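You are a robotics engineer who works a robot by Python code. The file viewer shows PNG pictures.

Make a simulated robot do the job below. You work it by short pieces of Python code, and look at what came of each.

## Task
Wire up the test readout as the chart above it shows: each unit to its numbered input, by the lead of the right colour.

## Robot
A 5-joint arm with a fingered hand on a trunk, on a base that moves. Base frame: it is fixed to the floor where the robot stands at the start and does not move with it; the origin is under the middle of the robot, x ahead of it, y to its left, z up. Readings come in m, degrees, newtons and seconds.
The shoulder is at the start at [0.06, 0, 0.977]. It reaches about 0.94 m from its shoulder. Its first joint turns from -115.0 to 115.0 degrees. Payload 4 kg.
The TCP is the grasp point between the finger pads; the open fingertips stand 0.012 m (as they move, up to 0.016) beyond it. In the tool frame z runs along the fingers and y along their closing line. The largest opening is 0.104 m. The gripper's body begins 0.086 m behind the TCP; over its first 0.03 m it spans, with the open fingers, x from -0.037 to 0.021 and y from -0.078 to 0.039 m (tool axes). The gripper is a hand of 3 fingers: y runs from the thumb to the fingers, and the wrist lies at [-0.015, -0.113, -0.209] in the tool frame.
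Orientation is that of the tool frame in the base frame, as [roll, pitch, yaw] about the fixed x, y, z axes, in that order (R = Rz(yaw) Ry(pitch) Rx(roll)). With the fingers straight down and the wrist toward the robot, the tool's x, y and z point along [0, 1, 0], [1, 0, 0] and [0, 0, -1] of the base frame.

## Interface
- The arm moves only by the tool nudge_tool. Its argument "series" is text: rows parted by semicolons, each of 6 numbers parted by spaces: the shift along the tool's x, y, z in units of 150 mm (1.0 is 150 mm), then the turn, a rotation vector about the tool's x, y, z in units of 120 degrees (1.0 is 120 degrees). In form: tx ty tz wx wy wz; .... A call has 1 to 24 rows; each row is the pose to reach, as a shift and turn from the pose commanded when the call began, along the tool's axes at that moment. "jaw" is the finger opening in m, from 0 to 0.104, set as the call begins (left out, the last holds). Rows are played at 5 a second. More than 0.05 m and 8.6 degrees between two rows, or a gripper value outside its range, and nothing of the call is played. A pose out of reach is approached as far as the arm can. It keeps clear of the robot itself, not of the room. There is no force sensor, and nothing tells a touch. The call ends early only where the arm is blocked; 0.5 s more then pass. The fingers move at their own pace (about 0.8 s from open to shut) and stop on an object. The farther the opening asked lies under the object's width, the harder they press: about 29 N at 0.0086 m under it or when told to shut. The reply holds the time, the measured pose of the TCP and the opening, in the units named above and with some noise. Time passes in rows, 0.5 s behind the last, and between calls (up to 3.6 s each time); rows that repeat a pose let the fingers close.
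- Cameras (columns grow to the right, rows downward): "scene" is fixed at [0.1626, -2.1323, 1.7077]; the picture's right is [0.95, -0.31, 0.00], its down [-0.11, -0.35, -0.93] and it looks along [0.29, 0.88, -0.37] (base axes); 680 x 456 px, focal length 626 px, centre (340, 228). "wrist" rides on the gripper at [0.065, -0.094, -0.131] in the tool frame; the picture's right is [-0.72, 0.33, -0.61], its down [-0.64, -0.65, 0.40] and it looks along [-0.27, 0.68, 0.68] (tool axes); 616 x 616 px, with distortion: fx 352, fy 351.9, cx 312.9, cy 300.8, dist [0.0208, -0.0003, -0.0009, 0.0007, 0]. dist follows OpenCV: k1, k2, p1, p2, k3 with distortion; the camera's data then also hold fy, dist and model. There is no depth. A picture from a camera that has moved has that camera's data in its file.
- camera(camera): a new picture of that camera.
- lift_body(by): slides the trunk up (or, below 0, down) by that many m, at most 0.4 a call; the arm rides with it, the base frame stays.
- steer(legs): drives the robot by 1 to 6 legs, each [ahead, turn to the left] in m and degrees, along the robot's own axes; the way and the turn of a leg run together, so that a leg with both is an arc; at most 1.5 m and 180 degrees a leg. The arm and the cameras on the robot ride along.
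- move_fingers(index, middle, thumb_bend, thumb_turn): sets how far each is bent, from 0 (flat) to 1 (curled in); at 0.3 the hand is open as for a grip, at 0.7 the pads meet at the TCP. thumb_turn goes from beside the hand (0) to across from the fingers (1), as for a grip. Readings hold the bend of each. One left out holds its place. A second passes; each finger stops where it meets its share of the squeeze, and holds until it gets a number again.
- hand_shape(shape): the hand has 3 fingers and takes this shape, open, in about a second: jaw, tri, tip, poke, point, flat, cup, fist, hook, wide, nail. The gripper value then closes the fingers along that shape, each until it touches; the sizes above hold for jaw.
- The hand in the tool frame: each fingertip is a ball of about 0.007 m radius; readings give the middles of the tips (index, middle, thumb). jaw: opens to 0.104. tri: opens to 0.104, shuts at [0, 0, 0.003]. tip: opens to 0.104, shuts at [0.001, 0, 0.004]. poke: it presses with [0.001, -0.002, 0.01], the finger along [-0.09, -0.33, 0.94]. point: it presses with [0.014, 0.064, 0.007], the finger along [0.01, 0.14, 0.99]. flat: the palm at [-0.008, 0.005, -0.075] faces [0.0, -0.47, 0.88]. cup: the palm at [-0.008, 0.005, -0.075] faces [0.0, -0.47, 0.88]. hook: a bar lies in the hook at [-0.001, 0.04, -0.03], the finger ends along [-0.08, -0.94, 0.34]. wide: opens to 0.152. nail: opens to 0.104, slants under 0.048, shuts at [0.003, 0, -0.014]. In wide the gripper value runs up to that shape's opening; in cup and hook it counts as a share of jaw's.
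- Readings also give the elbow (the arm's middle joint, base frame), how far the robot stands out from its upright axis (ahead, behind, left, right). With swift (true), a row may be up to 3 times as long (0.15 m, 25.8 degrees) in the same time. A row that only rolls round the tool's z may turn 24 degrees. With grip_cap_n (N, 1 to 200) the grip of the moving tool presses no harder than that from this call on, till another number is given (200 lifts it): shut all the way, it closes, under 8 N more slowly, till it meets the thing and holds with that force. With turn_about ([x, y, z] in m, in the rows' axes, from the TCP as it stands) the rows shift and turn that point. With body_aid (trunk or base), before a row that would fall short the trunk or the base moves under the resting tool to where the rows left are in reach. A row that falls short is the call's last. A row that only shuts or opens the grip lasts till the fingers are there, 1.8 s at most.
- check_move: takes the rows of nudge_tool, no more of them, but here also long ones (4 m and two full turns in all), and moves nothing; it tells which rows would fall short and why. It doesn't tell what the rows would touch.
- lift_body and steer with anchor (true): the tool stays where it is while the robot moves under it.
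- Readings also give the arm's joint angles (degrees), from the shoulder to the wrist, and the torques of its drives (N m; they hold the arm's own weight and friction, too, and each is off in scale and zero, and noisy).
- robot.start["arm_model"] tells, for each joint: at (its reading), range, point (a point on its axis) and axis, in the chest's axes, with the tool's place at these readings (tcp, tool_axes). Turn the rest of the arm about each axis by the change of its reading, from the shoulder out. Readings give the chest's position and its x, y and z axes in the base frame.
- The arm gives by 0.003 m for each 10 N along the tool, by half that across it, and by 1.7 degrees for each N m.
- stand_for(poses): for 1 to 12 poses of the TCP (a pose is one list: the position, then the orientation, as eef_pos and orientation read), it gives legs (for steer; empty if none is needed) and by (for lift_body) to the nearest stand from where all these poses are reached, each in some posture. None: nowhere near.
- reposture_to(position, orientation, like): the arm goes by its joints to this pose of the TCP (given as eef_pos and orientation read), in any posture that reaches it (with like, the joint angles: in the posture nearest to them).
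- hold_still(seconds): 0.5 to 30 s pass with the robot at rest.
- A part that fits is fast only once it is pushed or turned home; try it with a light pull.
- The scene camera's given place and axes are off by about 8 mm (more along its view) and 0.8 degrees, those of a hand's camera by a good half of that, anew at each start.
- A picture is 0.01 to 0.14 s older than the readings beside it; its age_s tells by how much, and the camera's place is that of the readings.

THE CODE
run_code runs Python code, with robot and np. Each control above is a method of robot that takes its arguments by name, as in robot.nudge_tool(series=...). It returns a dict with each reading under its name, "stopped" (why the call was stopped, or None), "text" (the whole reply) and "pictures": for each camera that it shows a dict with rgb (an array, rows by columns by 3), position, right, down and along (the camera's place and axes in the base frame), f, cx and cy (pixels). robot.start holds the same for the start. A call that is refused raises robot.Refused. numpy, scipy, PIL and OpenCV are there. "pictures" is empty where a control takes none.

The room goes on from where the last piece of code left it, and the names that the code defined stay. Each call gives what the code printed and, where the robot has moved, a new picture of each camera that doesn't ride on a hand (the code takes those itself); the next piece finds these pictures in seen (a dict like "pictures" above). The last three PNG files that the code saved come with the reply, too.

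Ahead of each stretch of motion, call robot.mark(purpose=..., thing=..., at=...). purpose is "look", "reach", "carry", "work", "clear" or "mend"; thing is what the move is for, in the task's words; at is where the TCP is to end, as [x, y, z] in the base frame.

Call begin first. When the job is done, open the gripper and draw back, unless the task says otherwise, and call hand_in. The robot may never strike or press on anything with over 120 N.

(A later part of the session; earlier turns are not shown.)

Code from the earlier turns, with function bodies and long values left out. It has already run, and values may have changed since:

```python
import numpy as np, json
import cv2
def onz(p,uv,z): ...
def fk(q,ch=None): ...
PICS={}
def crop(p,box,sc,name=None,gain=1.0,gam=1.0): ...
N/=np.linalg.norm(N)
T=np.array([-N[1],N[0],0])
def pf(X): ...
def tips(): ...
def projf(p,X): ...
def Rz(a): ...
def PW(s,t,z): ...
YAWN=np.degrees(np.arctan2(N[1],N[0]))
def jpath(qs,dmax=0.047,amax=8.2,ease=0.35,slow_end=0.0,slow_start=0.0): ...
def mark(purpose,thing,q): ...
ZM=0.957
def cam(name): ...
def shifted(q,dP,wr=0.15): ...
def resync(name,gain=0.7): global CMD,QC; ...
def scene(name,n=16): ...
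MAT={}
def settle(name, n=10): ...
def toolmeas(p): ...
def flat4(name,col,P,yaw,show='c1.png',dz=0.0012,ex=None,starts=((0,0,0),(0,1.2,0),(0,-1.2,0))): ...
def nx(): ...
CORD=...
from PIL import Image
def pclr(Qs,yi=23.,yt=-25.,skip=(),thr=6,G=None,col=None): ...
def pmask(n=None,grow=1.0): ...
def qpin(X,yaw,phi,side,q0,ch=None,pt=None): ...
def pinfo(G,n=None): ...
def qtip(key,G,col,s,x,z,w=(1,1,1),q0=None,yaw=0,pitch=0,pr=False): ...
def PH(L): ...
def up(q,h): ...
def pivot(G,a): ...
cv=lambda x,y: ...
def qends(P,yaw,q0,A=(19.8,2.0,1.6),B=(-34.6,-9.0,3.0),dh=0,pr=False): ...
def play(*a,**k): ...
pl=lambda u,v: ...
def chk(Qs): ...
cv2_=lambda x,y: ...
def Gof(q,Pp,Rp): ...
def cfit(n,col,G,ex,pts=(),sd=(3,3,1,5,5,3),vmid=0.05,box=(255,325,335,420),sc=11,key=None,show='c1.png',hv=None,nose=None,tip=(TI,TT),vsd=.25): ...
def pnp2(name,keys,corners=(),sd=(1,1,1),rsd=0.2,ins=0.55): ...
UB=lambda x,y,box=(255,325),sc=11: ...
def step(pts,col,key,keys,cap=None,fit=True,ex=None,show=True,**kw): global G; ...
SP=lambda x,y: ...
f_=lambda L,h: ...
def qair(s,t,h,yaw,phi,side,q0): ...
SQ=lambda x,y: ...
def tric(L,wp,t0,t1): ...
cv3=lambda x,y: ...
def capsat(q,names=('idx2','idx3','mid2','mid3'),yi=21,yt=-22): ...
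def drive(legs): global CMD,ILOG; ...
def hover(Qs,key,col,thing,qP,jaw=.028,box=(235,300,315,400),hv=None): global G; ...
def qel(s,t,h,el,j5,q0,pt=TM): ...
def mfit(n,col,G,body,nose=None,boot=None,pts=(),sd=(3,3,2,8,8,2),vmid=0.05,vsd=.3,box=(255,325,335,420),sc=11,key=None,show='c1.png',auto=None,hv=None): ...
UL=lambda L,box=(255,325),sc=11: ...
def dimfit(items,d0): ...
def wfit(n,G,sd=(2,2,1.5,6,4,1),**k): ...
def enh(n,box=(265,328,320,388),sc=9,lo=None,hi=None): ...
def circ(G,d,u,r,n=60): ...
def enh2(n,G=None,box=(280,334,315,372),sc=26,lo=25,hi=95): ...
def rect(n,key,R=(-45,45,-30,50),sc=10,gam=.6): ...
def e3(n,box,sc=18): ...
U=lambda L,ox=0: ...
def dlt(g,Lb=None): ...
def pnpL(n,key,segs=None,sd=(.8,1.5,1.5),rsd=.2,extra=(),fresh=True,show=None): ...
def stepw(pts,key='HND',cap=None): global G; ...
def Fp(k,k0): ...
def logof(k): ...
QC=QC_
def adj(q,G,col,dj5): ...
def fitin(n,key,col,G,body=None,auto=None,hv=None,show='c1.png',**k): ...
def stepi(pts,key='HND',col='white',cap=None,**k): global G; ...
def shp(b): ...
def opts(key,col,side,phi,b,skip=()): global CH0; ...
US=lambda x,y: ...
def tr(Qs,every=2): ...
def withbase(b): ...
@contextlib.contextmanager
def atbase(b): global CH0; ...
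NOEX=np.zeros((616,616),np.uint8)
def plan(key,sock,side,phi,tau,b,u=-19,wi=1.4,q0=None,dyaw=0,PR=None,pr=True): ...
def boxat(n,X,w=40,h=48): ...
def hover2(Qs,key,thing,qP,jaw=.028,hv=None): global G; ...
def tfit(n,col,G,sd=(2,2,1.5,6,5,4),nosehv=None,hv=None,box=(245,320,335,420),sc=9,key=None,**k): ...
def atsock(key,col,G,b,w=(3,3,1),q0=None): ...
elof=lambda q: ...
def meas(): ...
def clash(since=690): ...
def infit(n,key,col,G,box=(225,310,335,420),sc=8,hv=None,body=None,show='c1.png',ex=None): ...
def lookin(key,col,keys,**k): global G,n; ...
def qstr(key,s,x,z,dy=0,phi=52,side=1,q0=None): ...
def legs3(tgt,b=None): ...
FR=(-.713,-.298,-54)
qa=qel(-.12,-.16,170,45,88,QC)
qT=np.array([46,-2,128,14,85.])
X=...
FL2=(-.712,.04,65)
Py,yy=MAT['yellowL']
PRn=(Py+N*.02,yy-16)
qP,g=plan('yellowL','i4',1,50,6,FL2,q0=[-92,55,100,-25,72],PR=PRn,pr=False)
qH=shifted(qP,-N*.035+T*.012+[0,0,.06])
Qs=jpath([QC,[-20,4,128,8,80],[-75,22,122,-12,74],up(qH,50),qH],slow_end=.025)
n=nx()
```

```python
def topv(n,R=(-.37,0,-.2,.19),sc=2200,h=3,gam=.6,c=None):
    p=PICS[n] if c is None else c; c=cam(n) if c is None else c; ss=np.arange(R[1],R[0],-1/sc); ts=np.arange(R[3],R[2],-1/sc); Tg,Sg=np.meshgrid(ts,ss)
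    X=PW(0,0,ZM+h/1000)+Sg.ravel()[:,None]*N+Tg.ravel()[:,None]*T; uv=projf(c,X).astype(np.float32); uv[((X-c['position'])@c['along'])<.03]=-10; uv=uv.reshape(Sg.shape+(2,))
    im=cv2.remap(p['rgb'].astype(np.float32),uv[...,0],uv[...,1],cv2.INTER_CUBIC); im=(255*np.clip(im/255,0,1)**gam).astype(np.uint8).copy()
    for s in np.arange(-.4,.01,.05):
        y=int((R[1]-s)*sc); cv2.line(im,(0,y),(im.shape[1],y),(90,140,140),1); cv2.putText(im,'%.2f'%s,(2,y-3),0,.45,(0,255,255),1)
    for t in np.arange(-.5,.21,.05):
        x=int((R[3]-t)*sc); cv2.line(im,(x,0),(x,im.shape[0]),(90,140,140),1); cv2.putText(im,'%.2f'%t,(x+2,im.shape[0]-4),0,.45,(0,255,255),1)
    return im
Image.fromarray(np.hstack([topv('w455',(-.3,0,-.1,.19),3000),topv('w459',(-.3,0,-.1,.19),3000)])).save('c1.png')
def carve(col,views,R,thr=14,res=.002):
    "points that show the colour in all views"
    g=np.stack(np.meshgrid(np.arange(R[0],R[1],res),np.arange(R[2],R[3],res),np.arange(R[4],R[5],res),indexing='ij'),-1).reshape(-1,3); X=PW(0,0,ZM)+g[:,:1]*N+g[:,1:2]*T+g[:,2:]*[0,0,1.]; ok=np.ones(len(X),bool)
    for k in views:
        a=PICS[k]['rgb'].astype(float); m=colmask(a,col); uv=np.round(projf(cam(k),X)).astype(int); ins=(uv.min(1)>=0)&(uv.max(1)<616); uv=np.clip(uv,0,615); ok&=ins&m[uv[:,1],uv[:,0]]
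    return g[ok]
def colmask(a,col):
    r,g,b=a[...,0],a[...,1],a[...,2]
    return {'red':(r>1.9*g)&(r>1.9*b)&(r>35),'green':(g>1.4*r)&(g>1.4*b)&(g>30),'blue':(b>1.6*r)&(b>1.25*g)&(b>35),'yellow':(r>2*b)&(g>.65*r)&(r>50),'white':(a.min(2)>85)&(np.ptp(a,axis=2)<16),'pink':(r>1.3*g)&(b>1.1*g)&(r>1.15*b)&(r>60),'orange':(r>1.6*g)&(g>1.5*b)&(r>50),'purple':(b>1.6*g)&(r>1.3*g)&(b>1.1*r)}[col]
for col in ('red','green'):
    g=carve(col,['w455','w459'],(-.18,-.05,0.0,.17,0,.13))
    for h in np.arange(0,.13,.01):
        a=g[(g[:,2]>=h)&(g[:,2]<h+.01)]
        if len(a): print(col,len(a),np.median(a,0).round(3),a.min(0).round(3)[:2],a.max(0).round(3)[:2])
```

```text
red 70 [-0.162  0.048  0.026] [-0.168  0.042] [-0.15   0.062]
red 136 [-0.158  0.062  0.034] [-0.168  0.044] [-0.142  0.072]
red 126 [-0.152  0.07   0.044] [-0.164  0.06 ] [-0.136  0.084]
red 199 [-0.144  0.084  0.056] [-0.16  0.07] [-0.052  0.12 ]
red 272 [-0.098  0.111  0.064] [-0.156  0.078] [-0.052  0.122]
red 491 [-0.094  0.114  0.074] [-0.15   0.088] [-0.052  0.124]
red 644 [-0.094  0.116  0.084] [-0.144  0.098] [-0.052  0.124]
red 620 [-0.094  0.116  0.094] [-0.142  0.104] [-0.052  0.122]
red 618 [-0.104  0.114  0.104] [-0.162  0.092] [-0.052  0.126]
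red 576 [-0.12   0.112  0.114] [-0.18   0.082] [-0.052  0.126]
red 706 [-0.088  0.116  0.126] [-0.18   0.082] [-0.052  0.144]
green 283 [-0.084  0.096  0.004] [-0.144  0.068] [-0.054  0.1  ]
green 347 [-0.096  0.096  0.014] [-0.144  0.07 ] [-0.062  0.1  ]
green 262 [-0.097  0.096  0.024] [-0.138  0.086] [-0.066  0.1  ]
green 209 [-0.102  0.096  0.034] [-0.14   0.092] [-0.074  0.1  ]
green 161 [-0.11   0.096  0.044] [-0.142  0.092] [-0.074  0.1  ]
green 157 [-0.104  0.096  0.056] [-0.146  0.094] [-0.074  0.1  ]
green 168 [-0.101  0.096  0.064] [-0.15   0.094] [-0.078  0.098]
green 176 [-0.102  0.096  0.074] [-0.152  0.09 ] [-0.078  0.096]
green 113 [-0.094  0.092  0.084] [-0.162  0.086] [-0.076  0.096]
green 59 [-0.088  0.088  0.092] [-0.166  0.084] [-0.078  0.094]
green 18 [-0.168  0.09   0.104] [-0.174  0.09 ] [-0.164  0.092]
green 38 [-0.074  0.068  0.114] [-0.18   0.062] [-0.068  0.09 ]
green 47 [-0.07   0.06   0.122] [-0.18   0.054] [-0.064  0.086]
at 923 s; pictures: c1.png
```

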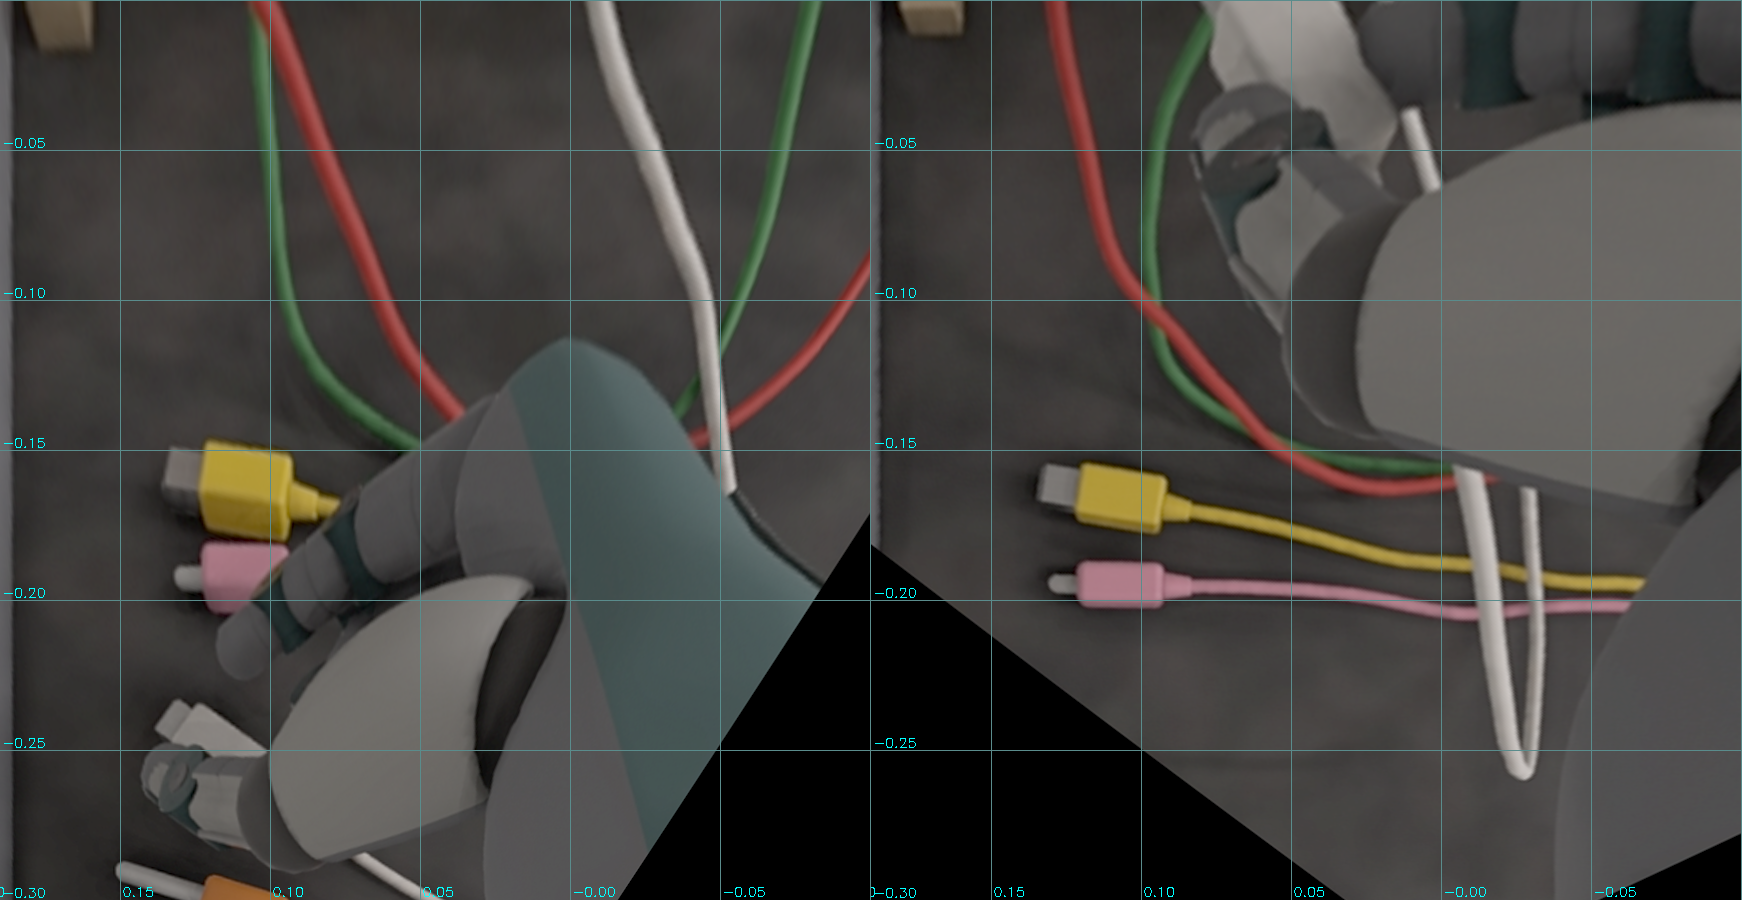

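```python
CORD['red X']=PH([(-37,119,148),(-70,120,138),(-105,118,112),(-130,110,82),(-144,86,56),(-156,64,36),(-163,42,22),(-163,10,12),(-158,-25,8),(-140,-60,10),(-100,-85,35),(-40,-97,68)])
CORD['green Y']=PH([(-37,35,148),(-65,55,132),(-90,88,98),(-112,96,58),(-127,92,27),(-140,70,8),(-152,40,3),(-156,0,3),(-150,-25,4)])
g,PR=flat4('w459','yellow',*MAT['yellowL'],ex=NOEX,show=None); MAT['yellowL']=PR
g,PR=flat4('w459','pink',*MAT['pinkL'],ex=NOEX,show=None); MAT['pinkL']=PR
resync(n,.8)
TTo=np.array([.0003,-.0221,.0034]); TIo2=np.array([0,.0213,.0041])
def qth(s,t,h,yaw,phi,q0,pt=TTo,side=1):
    q,tau=qpin(PW(s,t,ZM+h/1000),yaw,phi,side,q0,pt=pt); P,R=fk(q); print(q.round(1),'tau %.1f'%tau,'index',(pf(P+R@TIo2)-[0,0,ZM]).round(4),'thumb',(pf(P+R@TTo)-[0,0,ZM]).round(4)); return q
qA=qth(-.1795,.130,12.5,80,50,QC); qB=qth(-.150,.128,12.5,78,50,qA)
for q in (up(qA,20),qA,qB): print([c[:3] for c in pclr([q],21.3,-22,thr=3)])
```

```text
flat [-0.1653  0.1206] yaw 80.4 moved [0.9 0.3] 0.2 rms 11.8
theta 111.5 nose down 3.1 left side down -56.0 front XHD [-127.   -99.2   97.9] index [-57.2 -17.5 177.4] thumb [-39.4   2.6 181.7]
flat [-0.1956  0.1208] yaw 88.9 moved [1.2 0.3] -0.1 rms 12.3
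theta 106.7 nose down -4.0 left side down -55.9 front XHD [-143.7 -101.9   72.7] index [-58.7 -39.2 177.3] thumb [-38.2 -21.9 181.5]
[-92.8  57.6  93.8 -25.6  69.6] tau 7.3 index [-0.1371  0.1229  0.0063] thumb [-0.1795  0.13    0.0125]
[-91.2  59.6  88.6 -22.   70.3] tau 8.0 index [-0.108   0.1194  0.0058] thumb [-0.15    0.128   0.0125]
[(-6.5, 'idx3', '~red X'), (-4.9, 'mid3', '~red X'), (-4.4, 'idx2', '~red X'), (2.0, 'mid2', '~red X')]
[(-0.8, 'mid3', '~green Y'), (-0.7, 'idx1', 'mat'), (-0.5, 'idx3', '~red X'), (-0.4, 'th1', 'yellowL'), (0.0, 'mid2', 'yellowL'), (0.5, 'th1', 'pinkL'), (1.1, 'mid2', '~green Y'), (1.4, 'idx3', '~green Y'), (2.0, 'idx2', '~green Y'), (2.1, 'th2', 'pinkL'), (2.3, 'mid1', 'yellowL')]
[(-8.7, 'mid2', '~green Y'), (-2.4, 'th1', 'yellowL'), (-1.2, 'idx1', 'mat'), (0.3, 'mid1', '~green Y'), (1.6, 'idx3', '~green Y'), (1.8, 'th2', 'yellowL'), (2.8, 'idx2', '~green Y')]
at 923 s; pictures: none, as the robot has not moved
```

```python
qA=qth(-.180,.1305,12.8,82.5,50,QC); qB=qth(-.150,.128,12.8,80.5,50,qA)
mark('work','yellow lead',qB); Qs=jpath([QC,shifted(qA,-N*.004+[0,0,.025]),qA],slow_end=.007); play(Qs,cap=6.5)
n=nx(); settle(n); Pt,Rt=toolmeas(PICS[n]); print('thumb',(pf(Pt+Rt@tips()[2])-[0,0,ZM]).round(4),'index',(pf(Pt+Rt@tips()[0])-[0,0,ZM]).round(4))
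g,PR=flat4(n,'yellow',*MAT['yellowL'],ex=pmask(n),show='c2.png'); crop(PICS[n],(200,240,420,460),4.5,gam=.7).save('c1.png')
```

```text
[-92.9  58.1  94.6 -29.9  65.4] tau 2.6 index [-0.137   0.1252  0.0102] thumb [-0.18    0.1305  0.0128]
[-91.2  60.   89.4 -26.3  66. ] tau 3.2 index [-0.1072  0.1212  0.0097] thumb [-0.15    0.128   0.0128]
t 924.3 rows 4 stopped None | err mm [-1.1 -0.5  1.1] deg [ 0.07 -0.09 -0.02] | q [-92.9  57.7  95.1 -30.3  65.3] gap 0.0293
settled after 2
thumb [-0.1796  0.13    0.0133] index [-0.1387  0.1251  0.0114]
flat [-0.1648  0.12  ] yaw 80.8 moved [-0.6 -0.6] 0.4 rms 19.8
theta 145.8 nose down 39.0 left side down -34.1 front XHD [-9.2 -4.2 -1.8] index [  9.2 -25.    4.1] thumb [ 7.6 16.3  6. ]
at 924 s; pictures: scene, c2.png, c1.png
```

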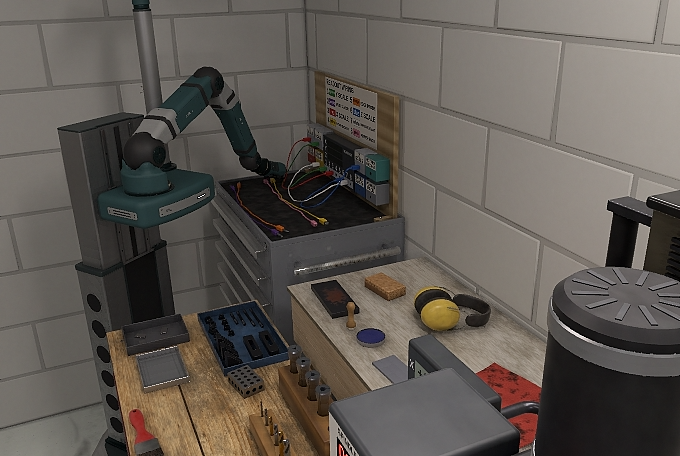

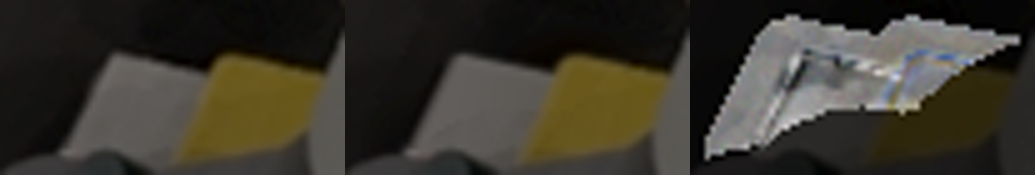

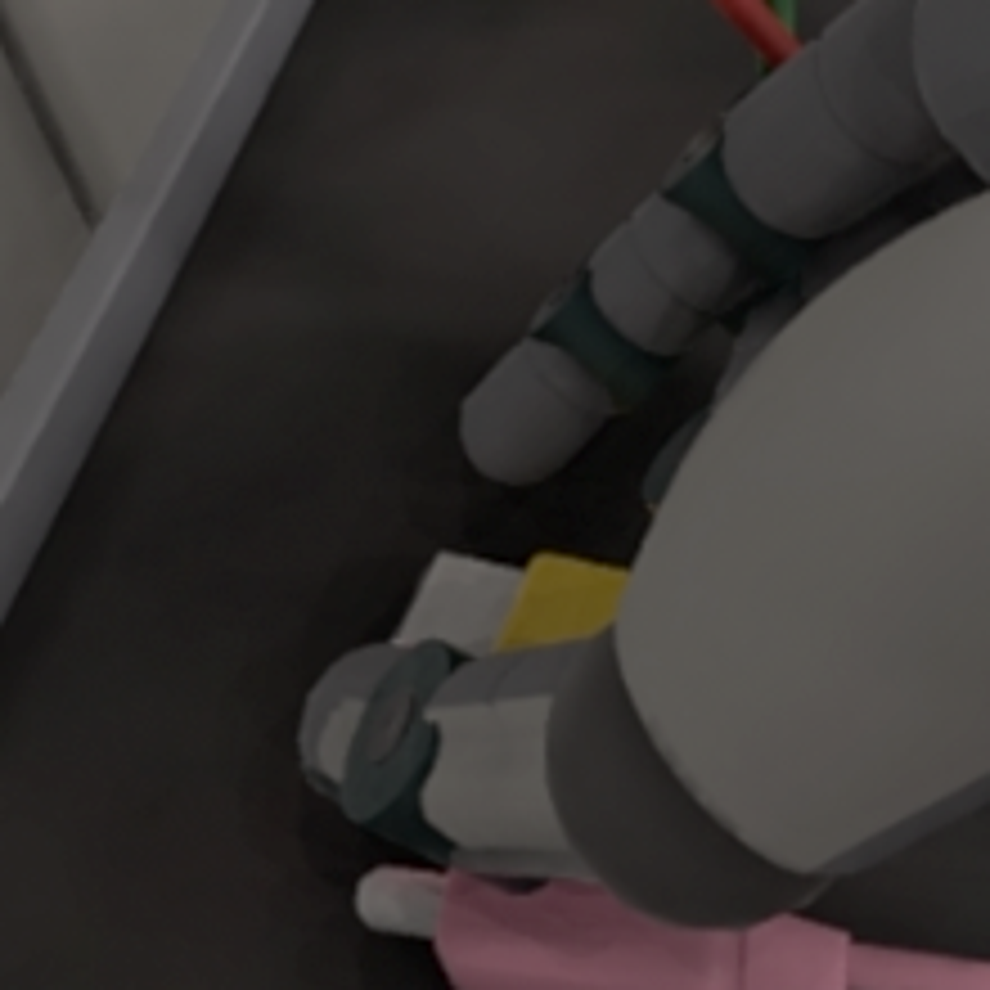

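```python
qB=qth(-.153,.1285,12.5,80.5,50,qA); play([QC+(qB-QC)*f for f in (.25,.6,1)])
n=nx(); settle(n); Py,yy=MAT['yellowL']
g,PR=flat4(n,'yellow',Py+N*.021-T*.002,yy-18,ex=pmask(n),show='c2.png'); crop(PICS[n],(200,240,420,460),4.5,gam=.7).save('c1.png')
```

```text
[-91.4  59.8  89.8 -26.3  66.3] tau 3.6 index [-0.1103  0.1217  0.0091] thumb [-0.153   0.1285  0.0125]
t 925.4 rows 3 stopped None | err mm [-1.3 -0.1  0.7] deg [ 0.34  0.11 -0.19] | q [-91.4  59.6  90.3 -26.7  66.6] gap 0.0293
settled after 3
flat [-0.1472  0.1157] yaw 48.7 moved [-4.   1.2] -13.7 rms 17.4
theta -176.4 nose down 55.2 left side down -9.3 front XHD [-11.1  -8.7  -9.7] index [ 28.2 -22.2   2.2] thumb [ 6.2 12.7  5. ]
at 925 s; pictures: scene, c2.png, c1.png
```

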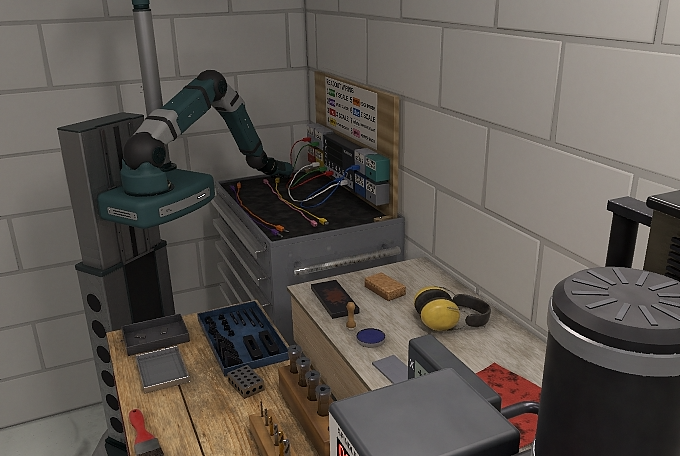

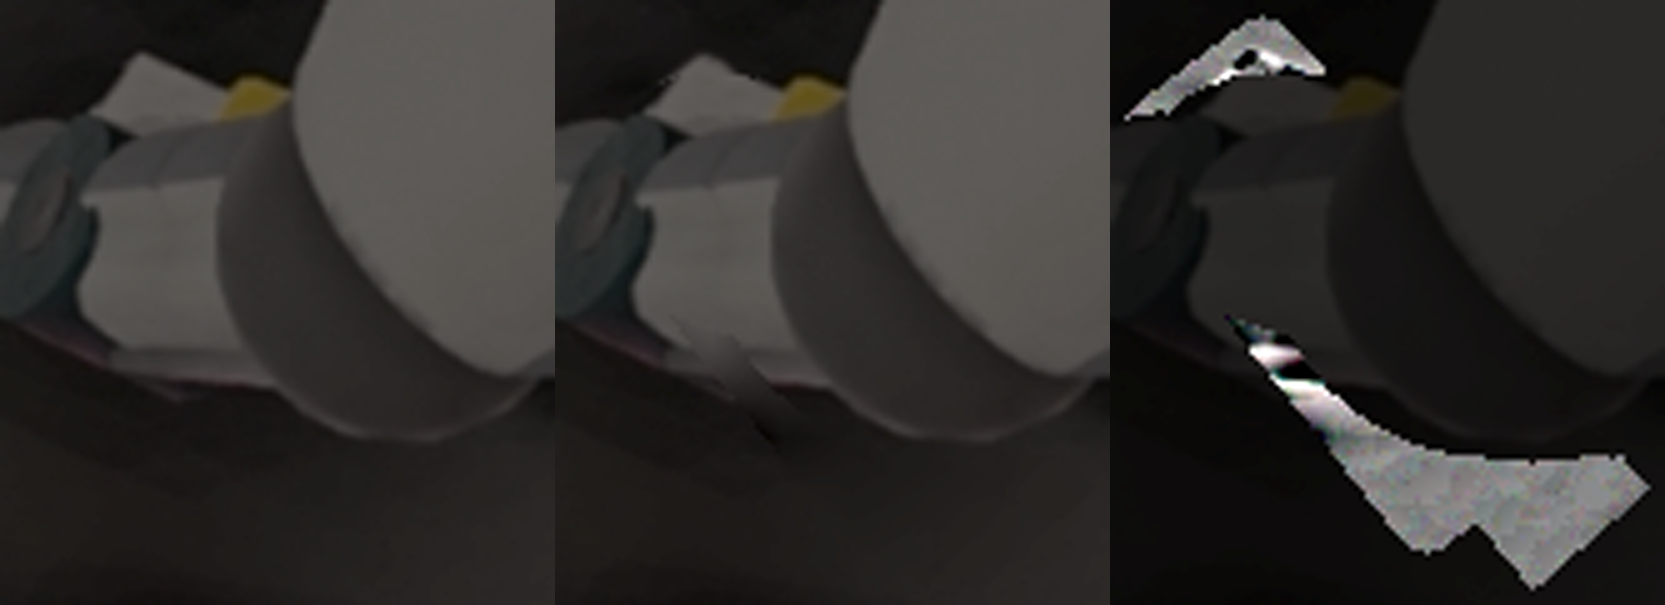

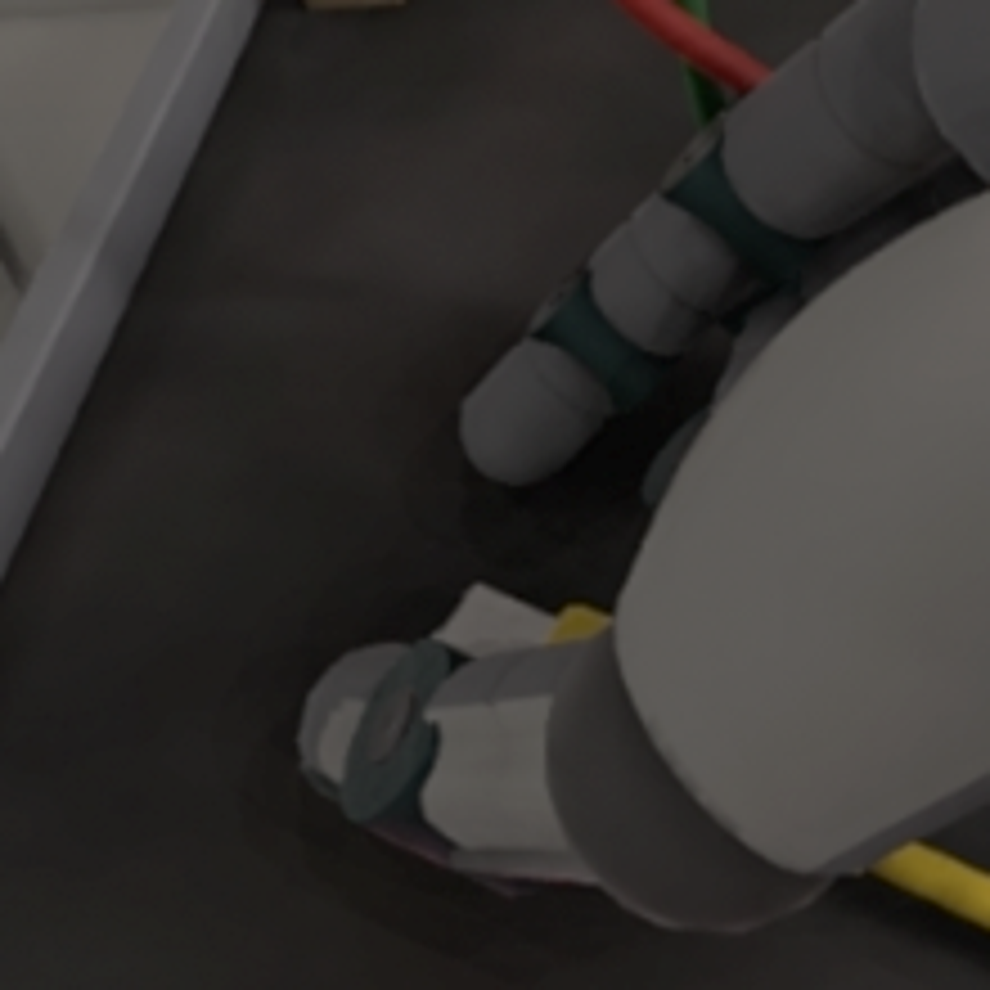

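```python
cw=cam(n); UU=lambda x,y:np.array([x/4.5-.5+200,y/4.5-.5+240])
A,B_,C_=[pf(onz(cw,UU(*u),ZM+h/1000)) for u,h in (((478,583),10.8),((555,620),10.8),((578,604),13))]; print(A.round(4),B_.round(4),C_.round(4),np.degrees(np.arctan2(A[1]-B_[1],A[0]-B_[0])))
print([pf(onz(cw,UU(*u),ZM+.003)).round(4) for u in ((885,852),(985,910))])
Image.fromarray(topv(n,(-.22,-.08,0,.16),5000,h=7)).save('c1.png')
```

```text
[-0.1348  0.122   0.9707] [-0.1391  0.1128  0.9707] [-0.1385  0.11    0.9729] 64.9576282677308
[array([-0.1583,  0.0791,  0.9629]), array([-0.1631,  0.0703,  0.9629])]
at 925 s; pictures: c1.png
```

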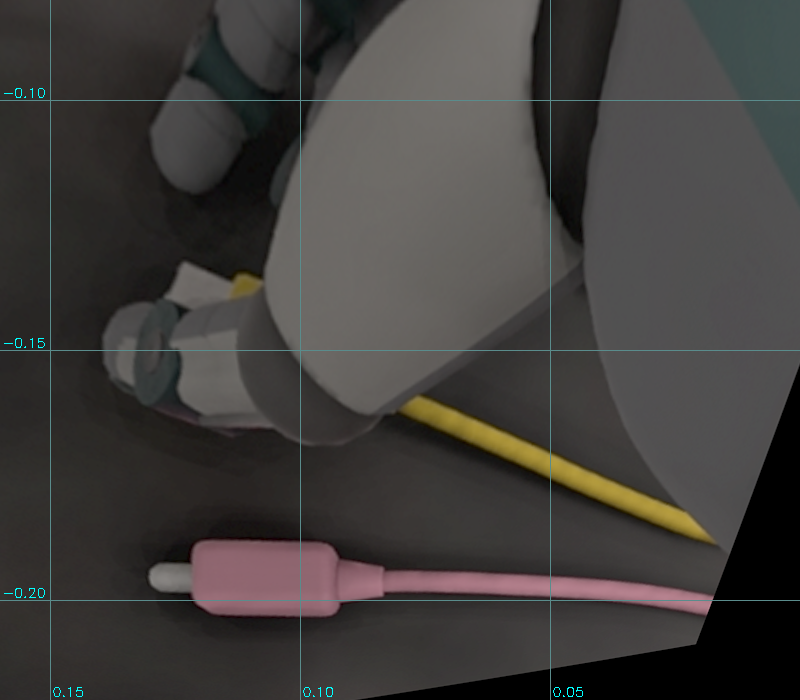

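```python
qC=qth(-.139,.1255,12.5,79.5,50,qB); PRn=(PW(-.1345,.110,ZM+.0073),YAWN+58)
qP,g=plan('yellowL','i4',1,50,5,FL2,q0=qC,PR=PRn,u=-19,wi=1.8)
qD=shifted(qC,-N*.008+[0,0,.002]); qE=up(qP,1.5); print([c[:3] for c in pclr([qC],21.3,-22,thr=0,skip=('yellowL',))])
play([QC+(qC-QC)*.5,qC]); mark('reach','yellow lead',qP); play([qD,(qD+qE)/2,qE])
n=nx(); settle(n); g,PR=flat4(n,'yellow',*PRn,ex=pmask(n),show='c2.png'); pinfo(g,n); crop(PICS[n],(200,240,420,460),4.5,gam=.7).save('c1.png')
```

```text
[-90.5  60.7  87.6 -24.7  66.5] tau 3.8 index [-0.0964  0.118   0.0089] thumb [-0.139   0.1255  0.0125]
q [-90.   56.8  96.8 -29.3  67.6] tau 5.0 index [-13.8 -12.2   1.8] thumb [-24.2  12.2   5.1]
  dy 20.4 socket q [ 87.  49.  98. -23.  68.] rpy err [ 0.  -0.   0.2] [(2.6, 'th1', 'in i3')] | mat 
  mat [(-6.3, 'mid1', '~red X'), (-1.1, 'idx2', '~green Y'), (-1.0, 'idx1', '~green Y'), (-1.0, 'mid2', '~red X'), (1.1, 'idx1', 'mat')]
[(-9.4, 'mid2', '~green Y'), (-8.6, 'mid1', '~green Y'), (-5.5, 'th3', '~red X')]
t 926.2 rows 2 stopped None | err mm [-1.2 -1.1  0.1] deg [ 0.29 -0.21 -0.06] | q [-90.5  60.5  88.2 -25.5  66.5] gap 0.0293
t 927.2 rows 3 stopped None | err mm [-0.8 -0.6  1.3] deg [ 0.17 -0.14 -0.08] | q [-89.9  56.3  97.4 -29.6  67.6] gap 0.0293
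flat [-0.1328  0.1103] yaw 60.6 moved [ 1.1 -1.3] 2.6 rms 11.2
theta 163.3 nose down 48.8 left side down -20.1 front XHD [ 8.4 -5.8 22.2] index [-13.7 -17.2   3.6] thumb [-27.9  22.6   7.9]
tau 5.2  phi 48.6 skew 17.6 index [-13.7 -17.2   3.6] thumb [-27.9  22.6   7.9]
at 927 s; pictures: scene, c2.png, c1.png
```

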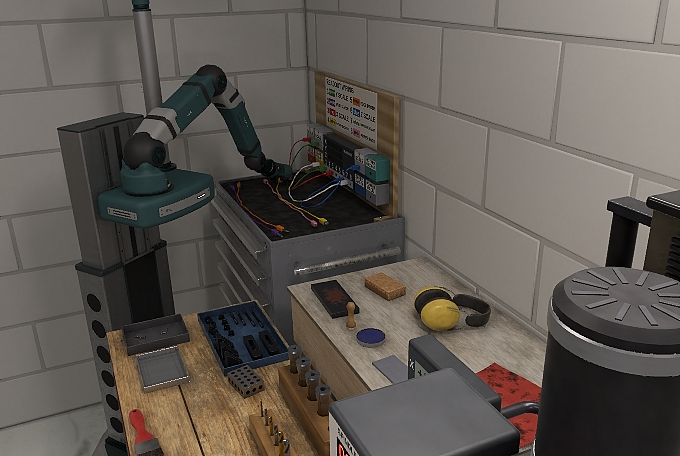

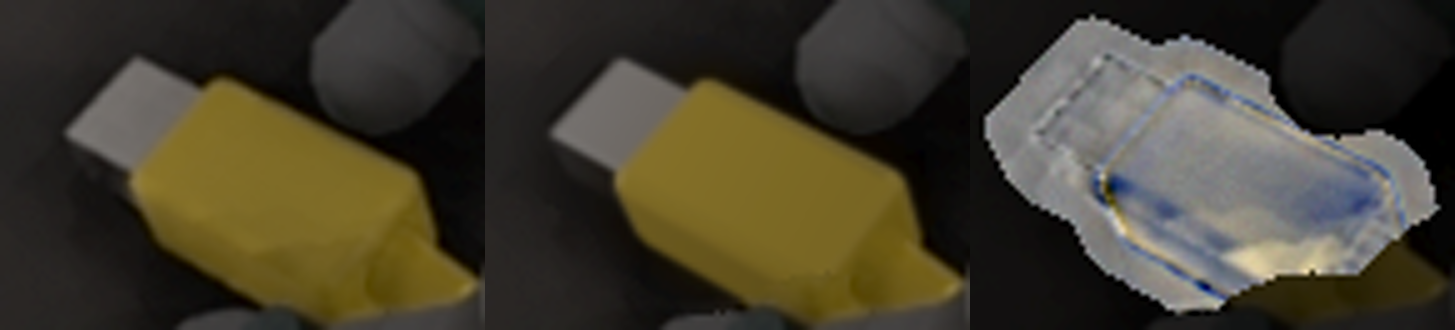

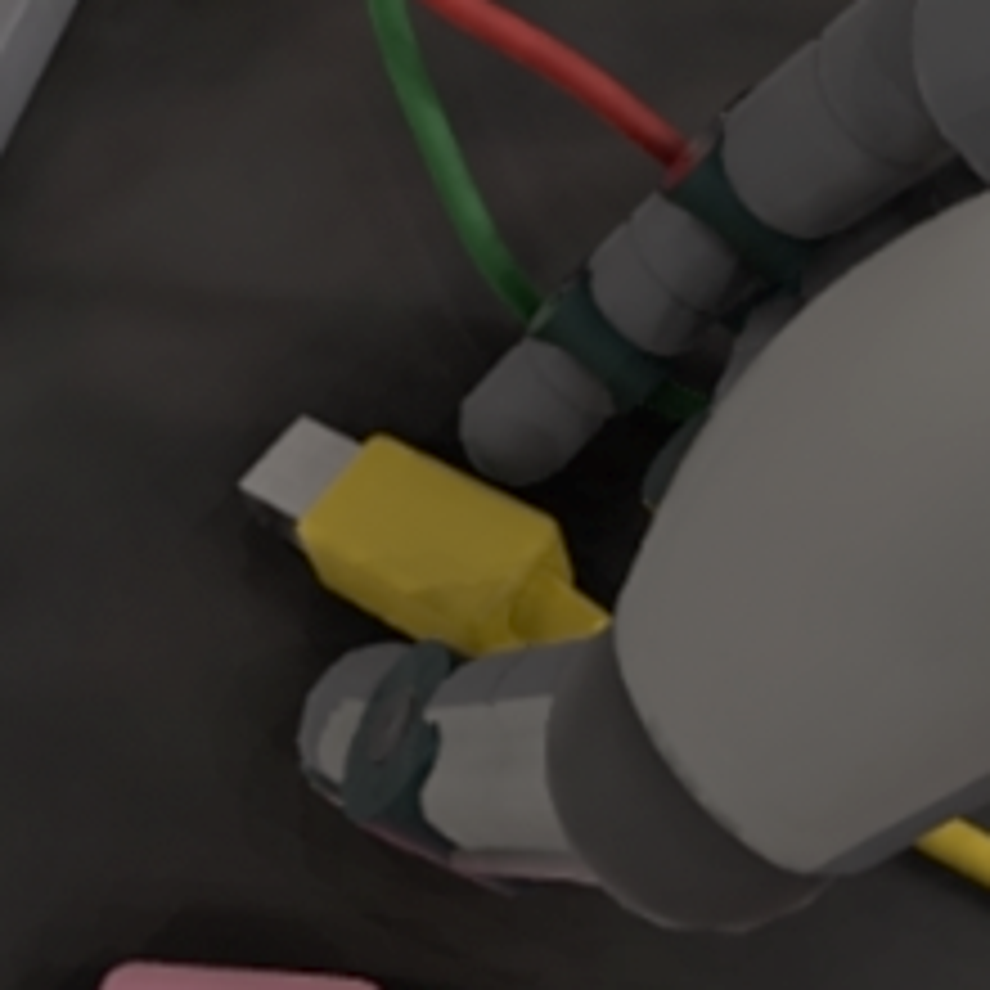

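```python
MAT['yellowL']=PR; resync(n,.8); qP,g=plan('yellowL','i4',1,50,5,FL2,q0=QC,u=-19.8,wi=1.6)
play([qP]); play([qP],jaw=0,cap=6.5); n=nx(); settle(n); G=tfit(n,'yellow',Gof(qP,PR[0],Rz(PR[1])),nosehv=(.33,.33,.33),sd=(2,2,1.5,6,5,8),halves=(6,3,1.8,1.3)); atsock('i4','yellow',G,FL2);
```

```text
q [-89.9  56.9  96.5 -29.2  67.5] tau 5.0 index [-15.2 -12.5   1.6] thumb [-24.4  12.5   4.9]
  dy 17.6 socket q [ 87.  49.  98. -23.  68.] rpy err [ 0.2 -0.1  2.7] [(4.0, 'th1', 'in i3')] | mat 
  mat [(-4.2, 'mid1', '~red X'), (-0.4, 'mid2', '~red X'), (0.9, 'idx1', 'mat'), (1.1, 'idx2', '~green Y'), (1.3, 'idx1', '~green Y'), (3.9, 'th1', 'mat')]
t 927.9 rows 1 stopped None | err mm [-0.6 -0.3  0.8] deg [ 0.09 -0.16 -0.09] | q [-89.8  56.7  96.9 -29.5  67.5] gap 0.0293
t 929.2 rows 1 stopped None | err mm [ 0.1 -1.7  0.3] deg [ 0.17 -0.24 -0.17] | q [-89.7  56.8  96.8 -29.5  67.5] gap 0.0049
tfit [ 0.3  0.8 -0.5  0.5  2.9  7.1  0.3] sd [0.4 0.3 0.7 1.5 0.8 0.4 0.1] n 37 45 rms px 0.22
tau 4.1  phi 52.0 skew 10.7 index [-17.  -12.8   1.4] thumb [-22.7  13.3   4.1]
socket q [ 87.  50.  99. -27.  70.] rpy err [ 0.5 -0.2  8.6] []
at 929 s; pictures: scene, c1.png
```

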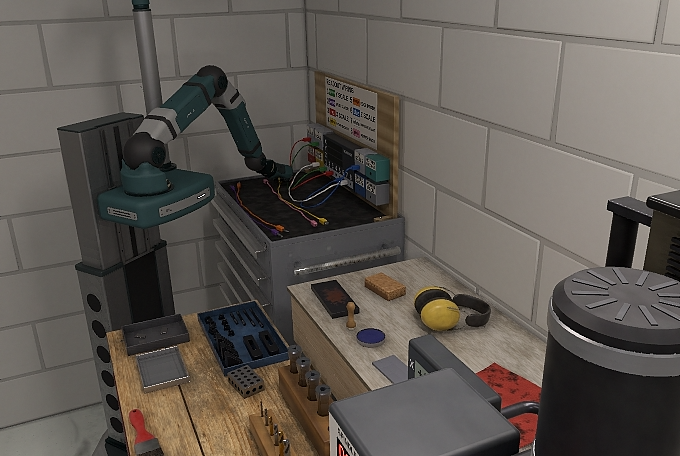

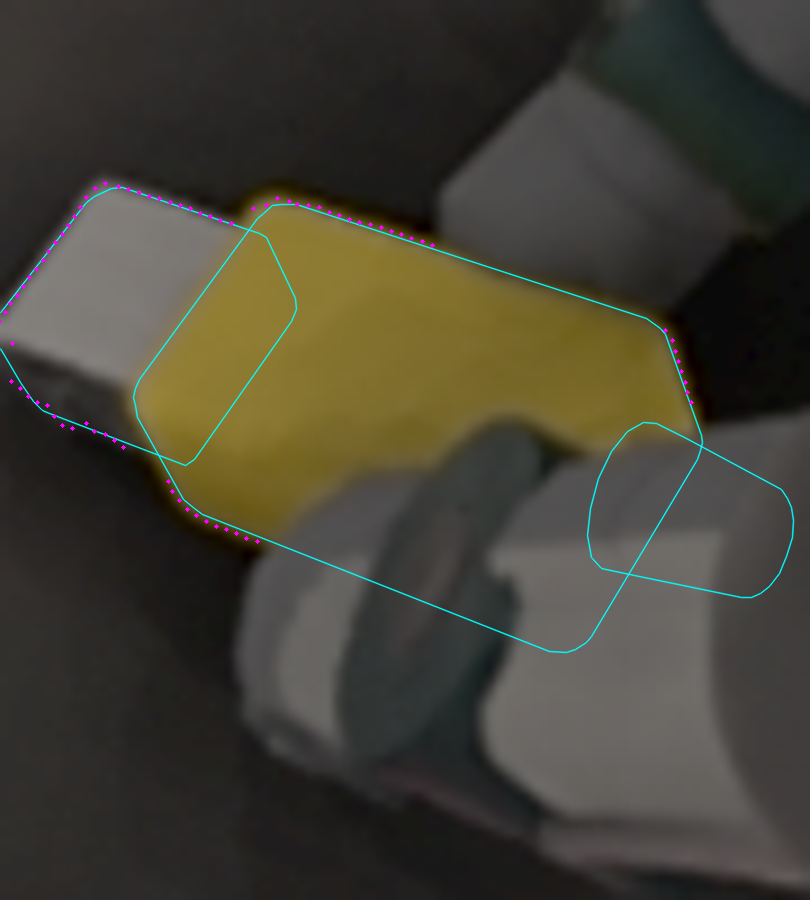

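```python
def ax(q,G): 
    a=Rz(YAWN).T@fk(q)[1]@G[1][:,0]; return round(float(np.degrees(np.arctan2(a[1],a[0])))),round(float(np.degrees(np.arcsin(a[2]))))
W=[QC,shifted(QC,-N*.004+[0,0,.012]),qel(-.185,.085,60,30,70,QC)]
for s,t,h,el,j5 in ((-.215,.03,170,24,80),(-.21,-.07,300,12,95),(-.195,-.2,430,0,110),(-.17,-.32,520,-8,122),(-.17,-.36,600,-14,125)): W.append(qel(s,t,h,el,j5,W[-1]))
for q in W: print(q.round(0),(pf(fk(q)[0])-[0,0,ZM]).round(3),ax(q,G))
Qs=jpath(W,slow_start=.008); print(len(Qs),chk(Qs)[:22],pclr(Qs,14,-14,thr=3,skip=('yellowL',)))
```

```text
[-90.  57.  97. -29.  68.] [-0.142  0.09   0.012] (68, -3)
[-90.  55.  98. -29.  68.] [-0.146  0.09   0.024] (68, -3)
[-91.  48. 109. -37.  70.] [-0.185  0.082  0.062] (68, 2)
[-89.  29. 127. -42.  80.] [-0.215  0.027  0.171] (61, 11)
[-81.  10. 140. -48.  95.] [-0.211 -0.073  0.3  ] (44, 28)
[-67.  -7. 143. -46. 110.] [-0.197 -0.203  0.429] (21, 43)
[-54. -12. 137. -44. 122.] [-0.172 -0.322  0.518] (-4, 51)
[-50. -15. 130. -40. 125.] [-0.172 -0.362  0.598] (-13, 56)
19 every row is in reach
 [(-6.9, 'idx1', '~green Y', 0), (-6.3, 'mid1', '~red X', 0), (-4.9, 'mid2', '~red X', 0), (-1.7, 'idx2', '~green Y', 0), (-0.8, 'idx2', '~red X', 1), (0.8, 'idx1', '~red X', 1)]
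at 929 s; pictures: scene
```

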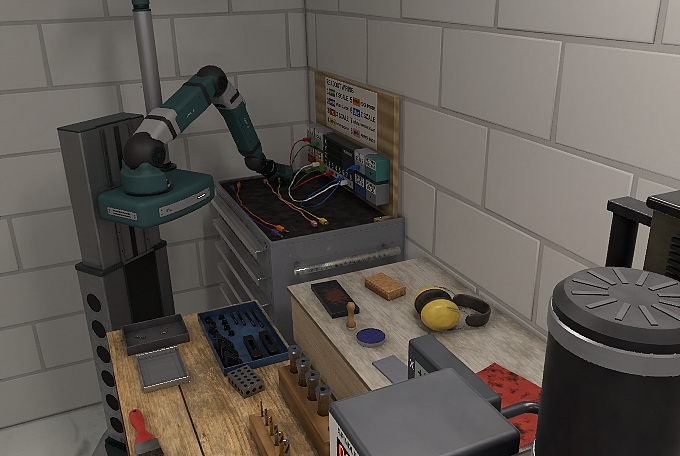

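```python
with atbase(FL2): X=fk(qtip('i4',G,'yellow',-10,0,0,w=(2,1,1),q0=[87,50,98,-25,70]))[0]
robot.mark(purpose='carry',thing='yellow lead',at=[round(float(v),4) for v in X])
play(Qs[:9]); n=nx(); settle(n); G=tfit(n,'yellow',G,nosehv=(.33,.33,.33),box=(235,320,335,420)); c=scene('s_'+n); crop(c,(210,60,410,250),6,gam=.7).save('c2.png')
```

```text
t 931.6 rows 9 stopped None | err mm [-0.1 -0.  -1.4] deg [ 0.01  0.27 -0.2 ] | q [-81.3  11.3 139.3 -47.4  94.1] gap 0.0039
tfit [ 1.   0.2 -0.3 -1.5  2.3  3.6  0.2] sd [0.4 0.3 0.7 1.8 0.9 0.5 0.1] n 38 36 rms px 0.33
tau 5.3  phi 54.6 skew 7.3 index [-18.3 -12.9   2.1] thumb [-23.   13.3   4.5]
at 932 s; pictures: scene, c1.png, c2.png
```

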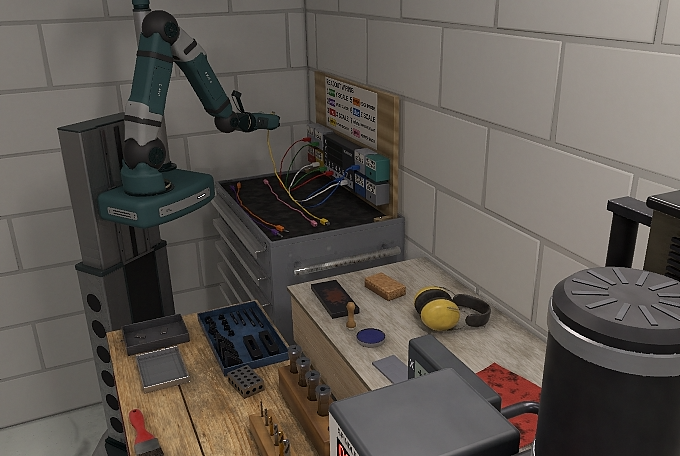

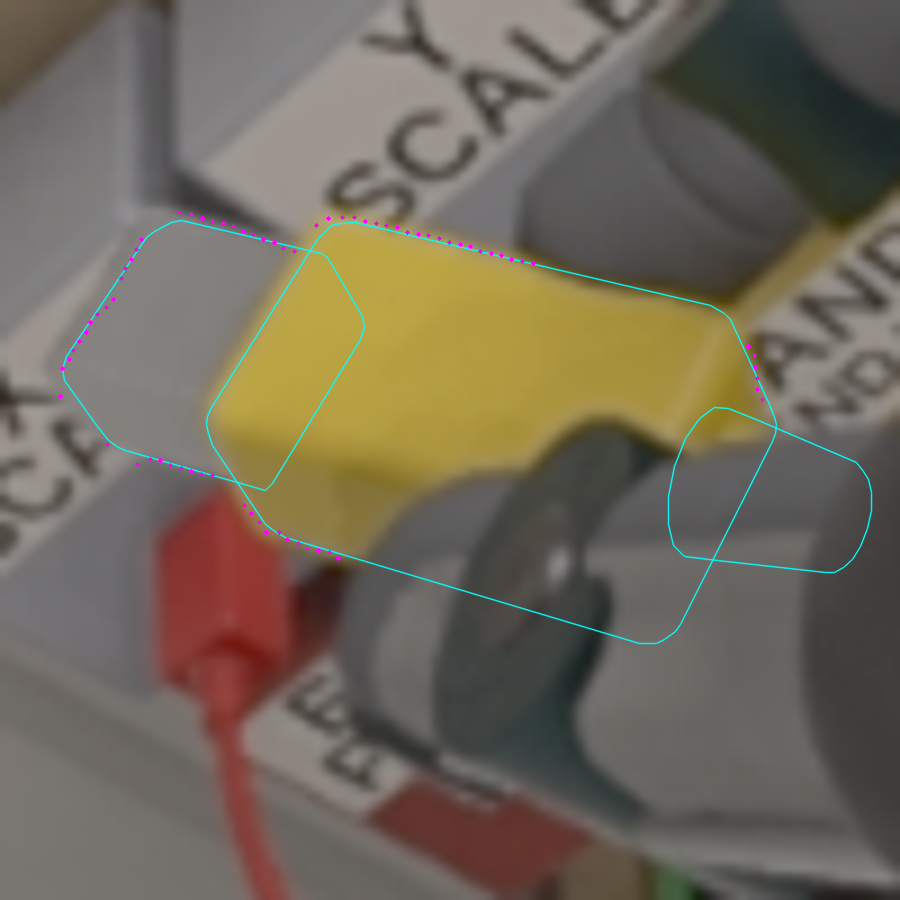

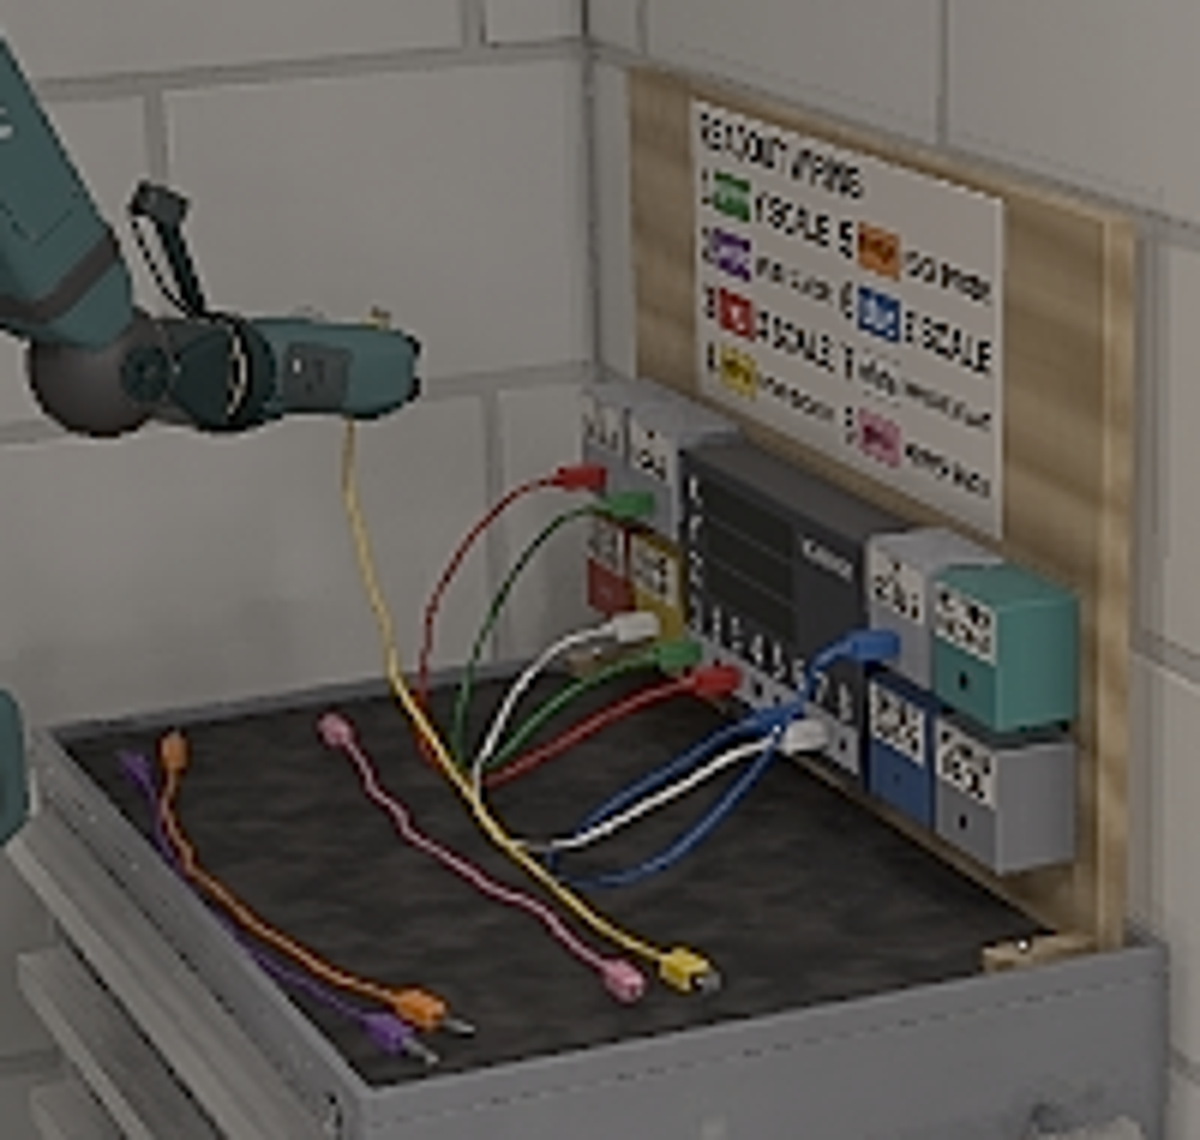

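```python
play(Qs[9:]); n=nx(); settle(n); G=tfit(n,'yellow',G,nosehv=None,box=(235,320,335,420)); c=scene('s_'+n); crop(c,(200,20,420,250),5,gam=.7).save('c2.png'); atsock('i4','yellow',G,FL2,q0=[87,50,98,-25,70]); print(legs3(FL2))
```

```text
t 934.3 rows 10 stopped None | err mm [ 0.6 -0.2 -0.9] deg [-0.06  0.1  -0.02] | q [-49.9 -14.6 130.2 -39.4 125. ] gap 0.0051
settled after 7
tfit [ 0.2 -0.1 -0.2  3.9 -1.   0.6  0.1] sd [0.4 0.4 0.7 2.4 1.6 0.9 0.1] n 39 0 rms px 0.15
tau 1.5  phi 53.6 skew 6.7 index [-18.5 -12.5   1.8] thumb [-23.9  13.3   4.3]
socket q [ 87.  51.  99. -31.  68.] rpy err [ 0.7 -0.4 13.1] []
[[-0.1632, 0], [0, 118.71], [0.2311, 0]]
at 937 s; pictures: scene, c1.png, c2.png
```

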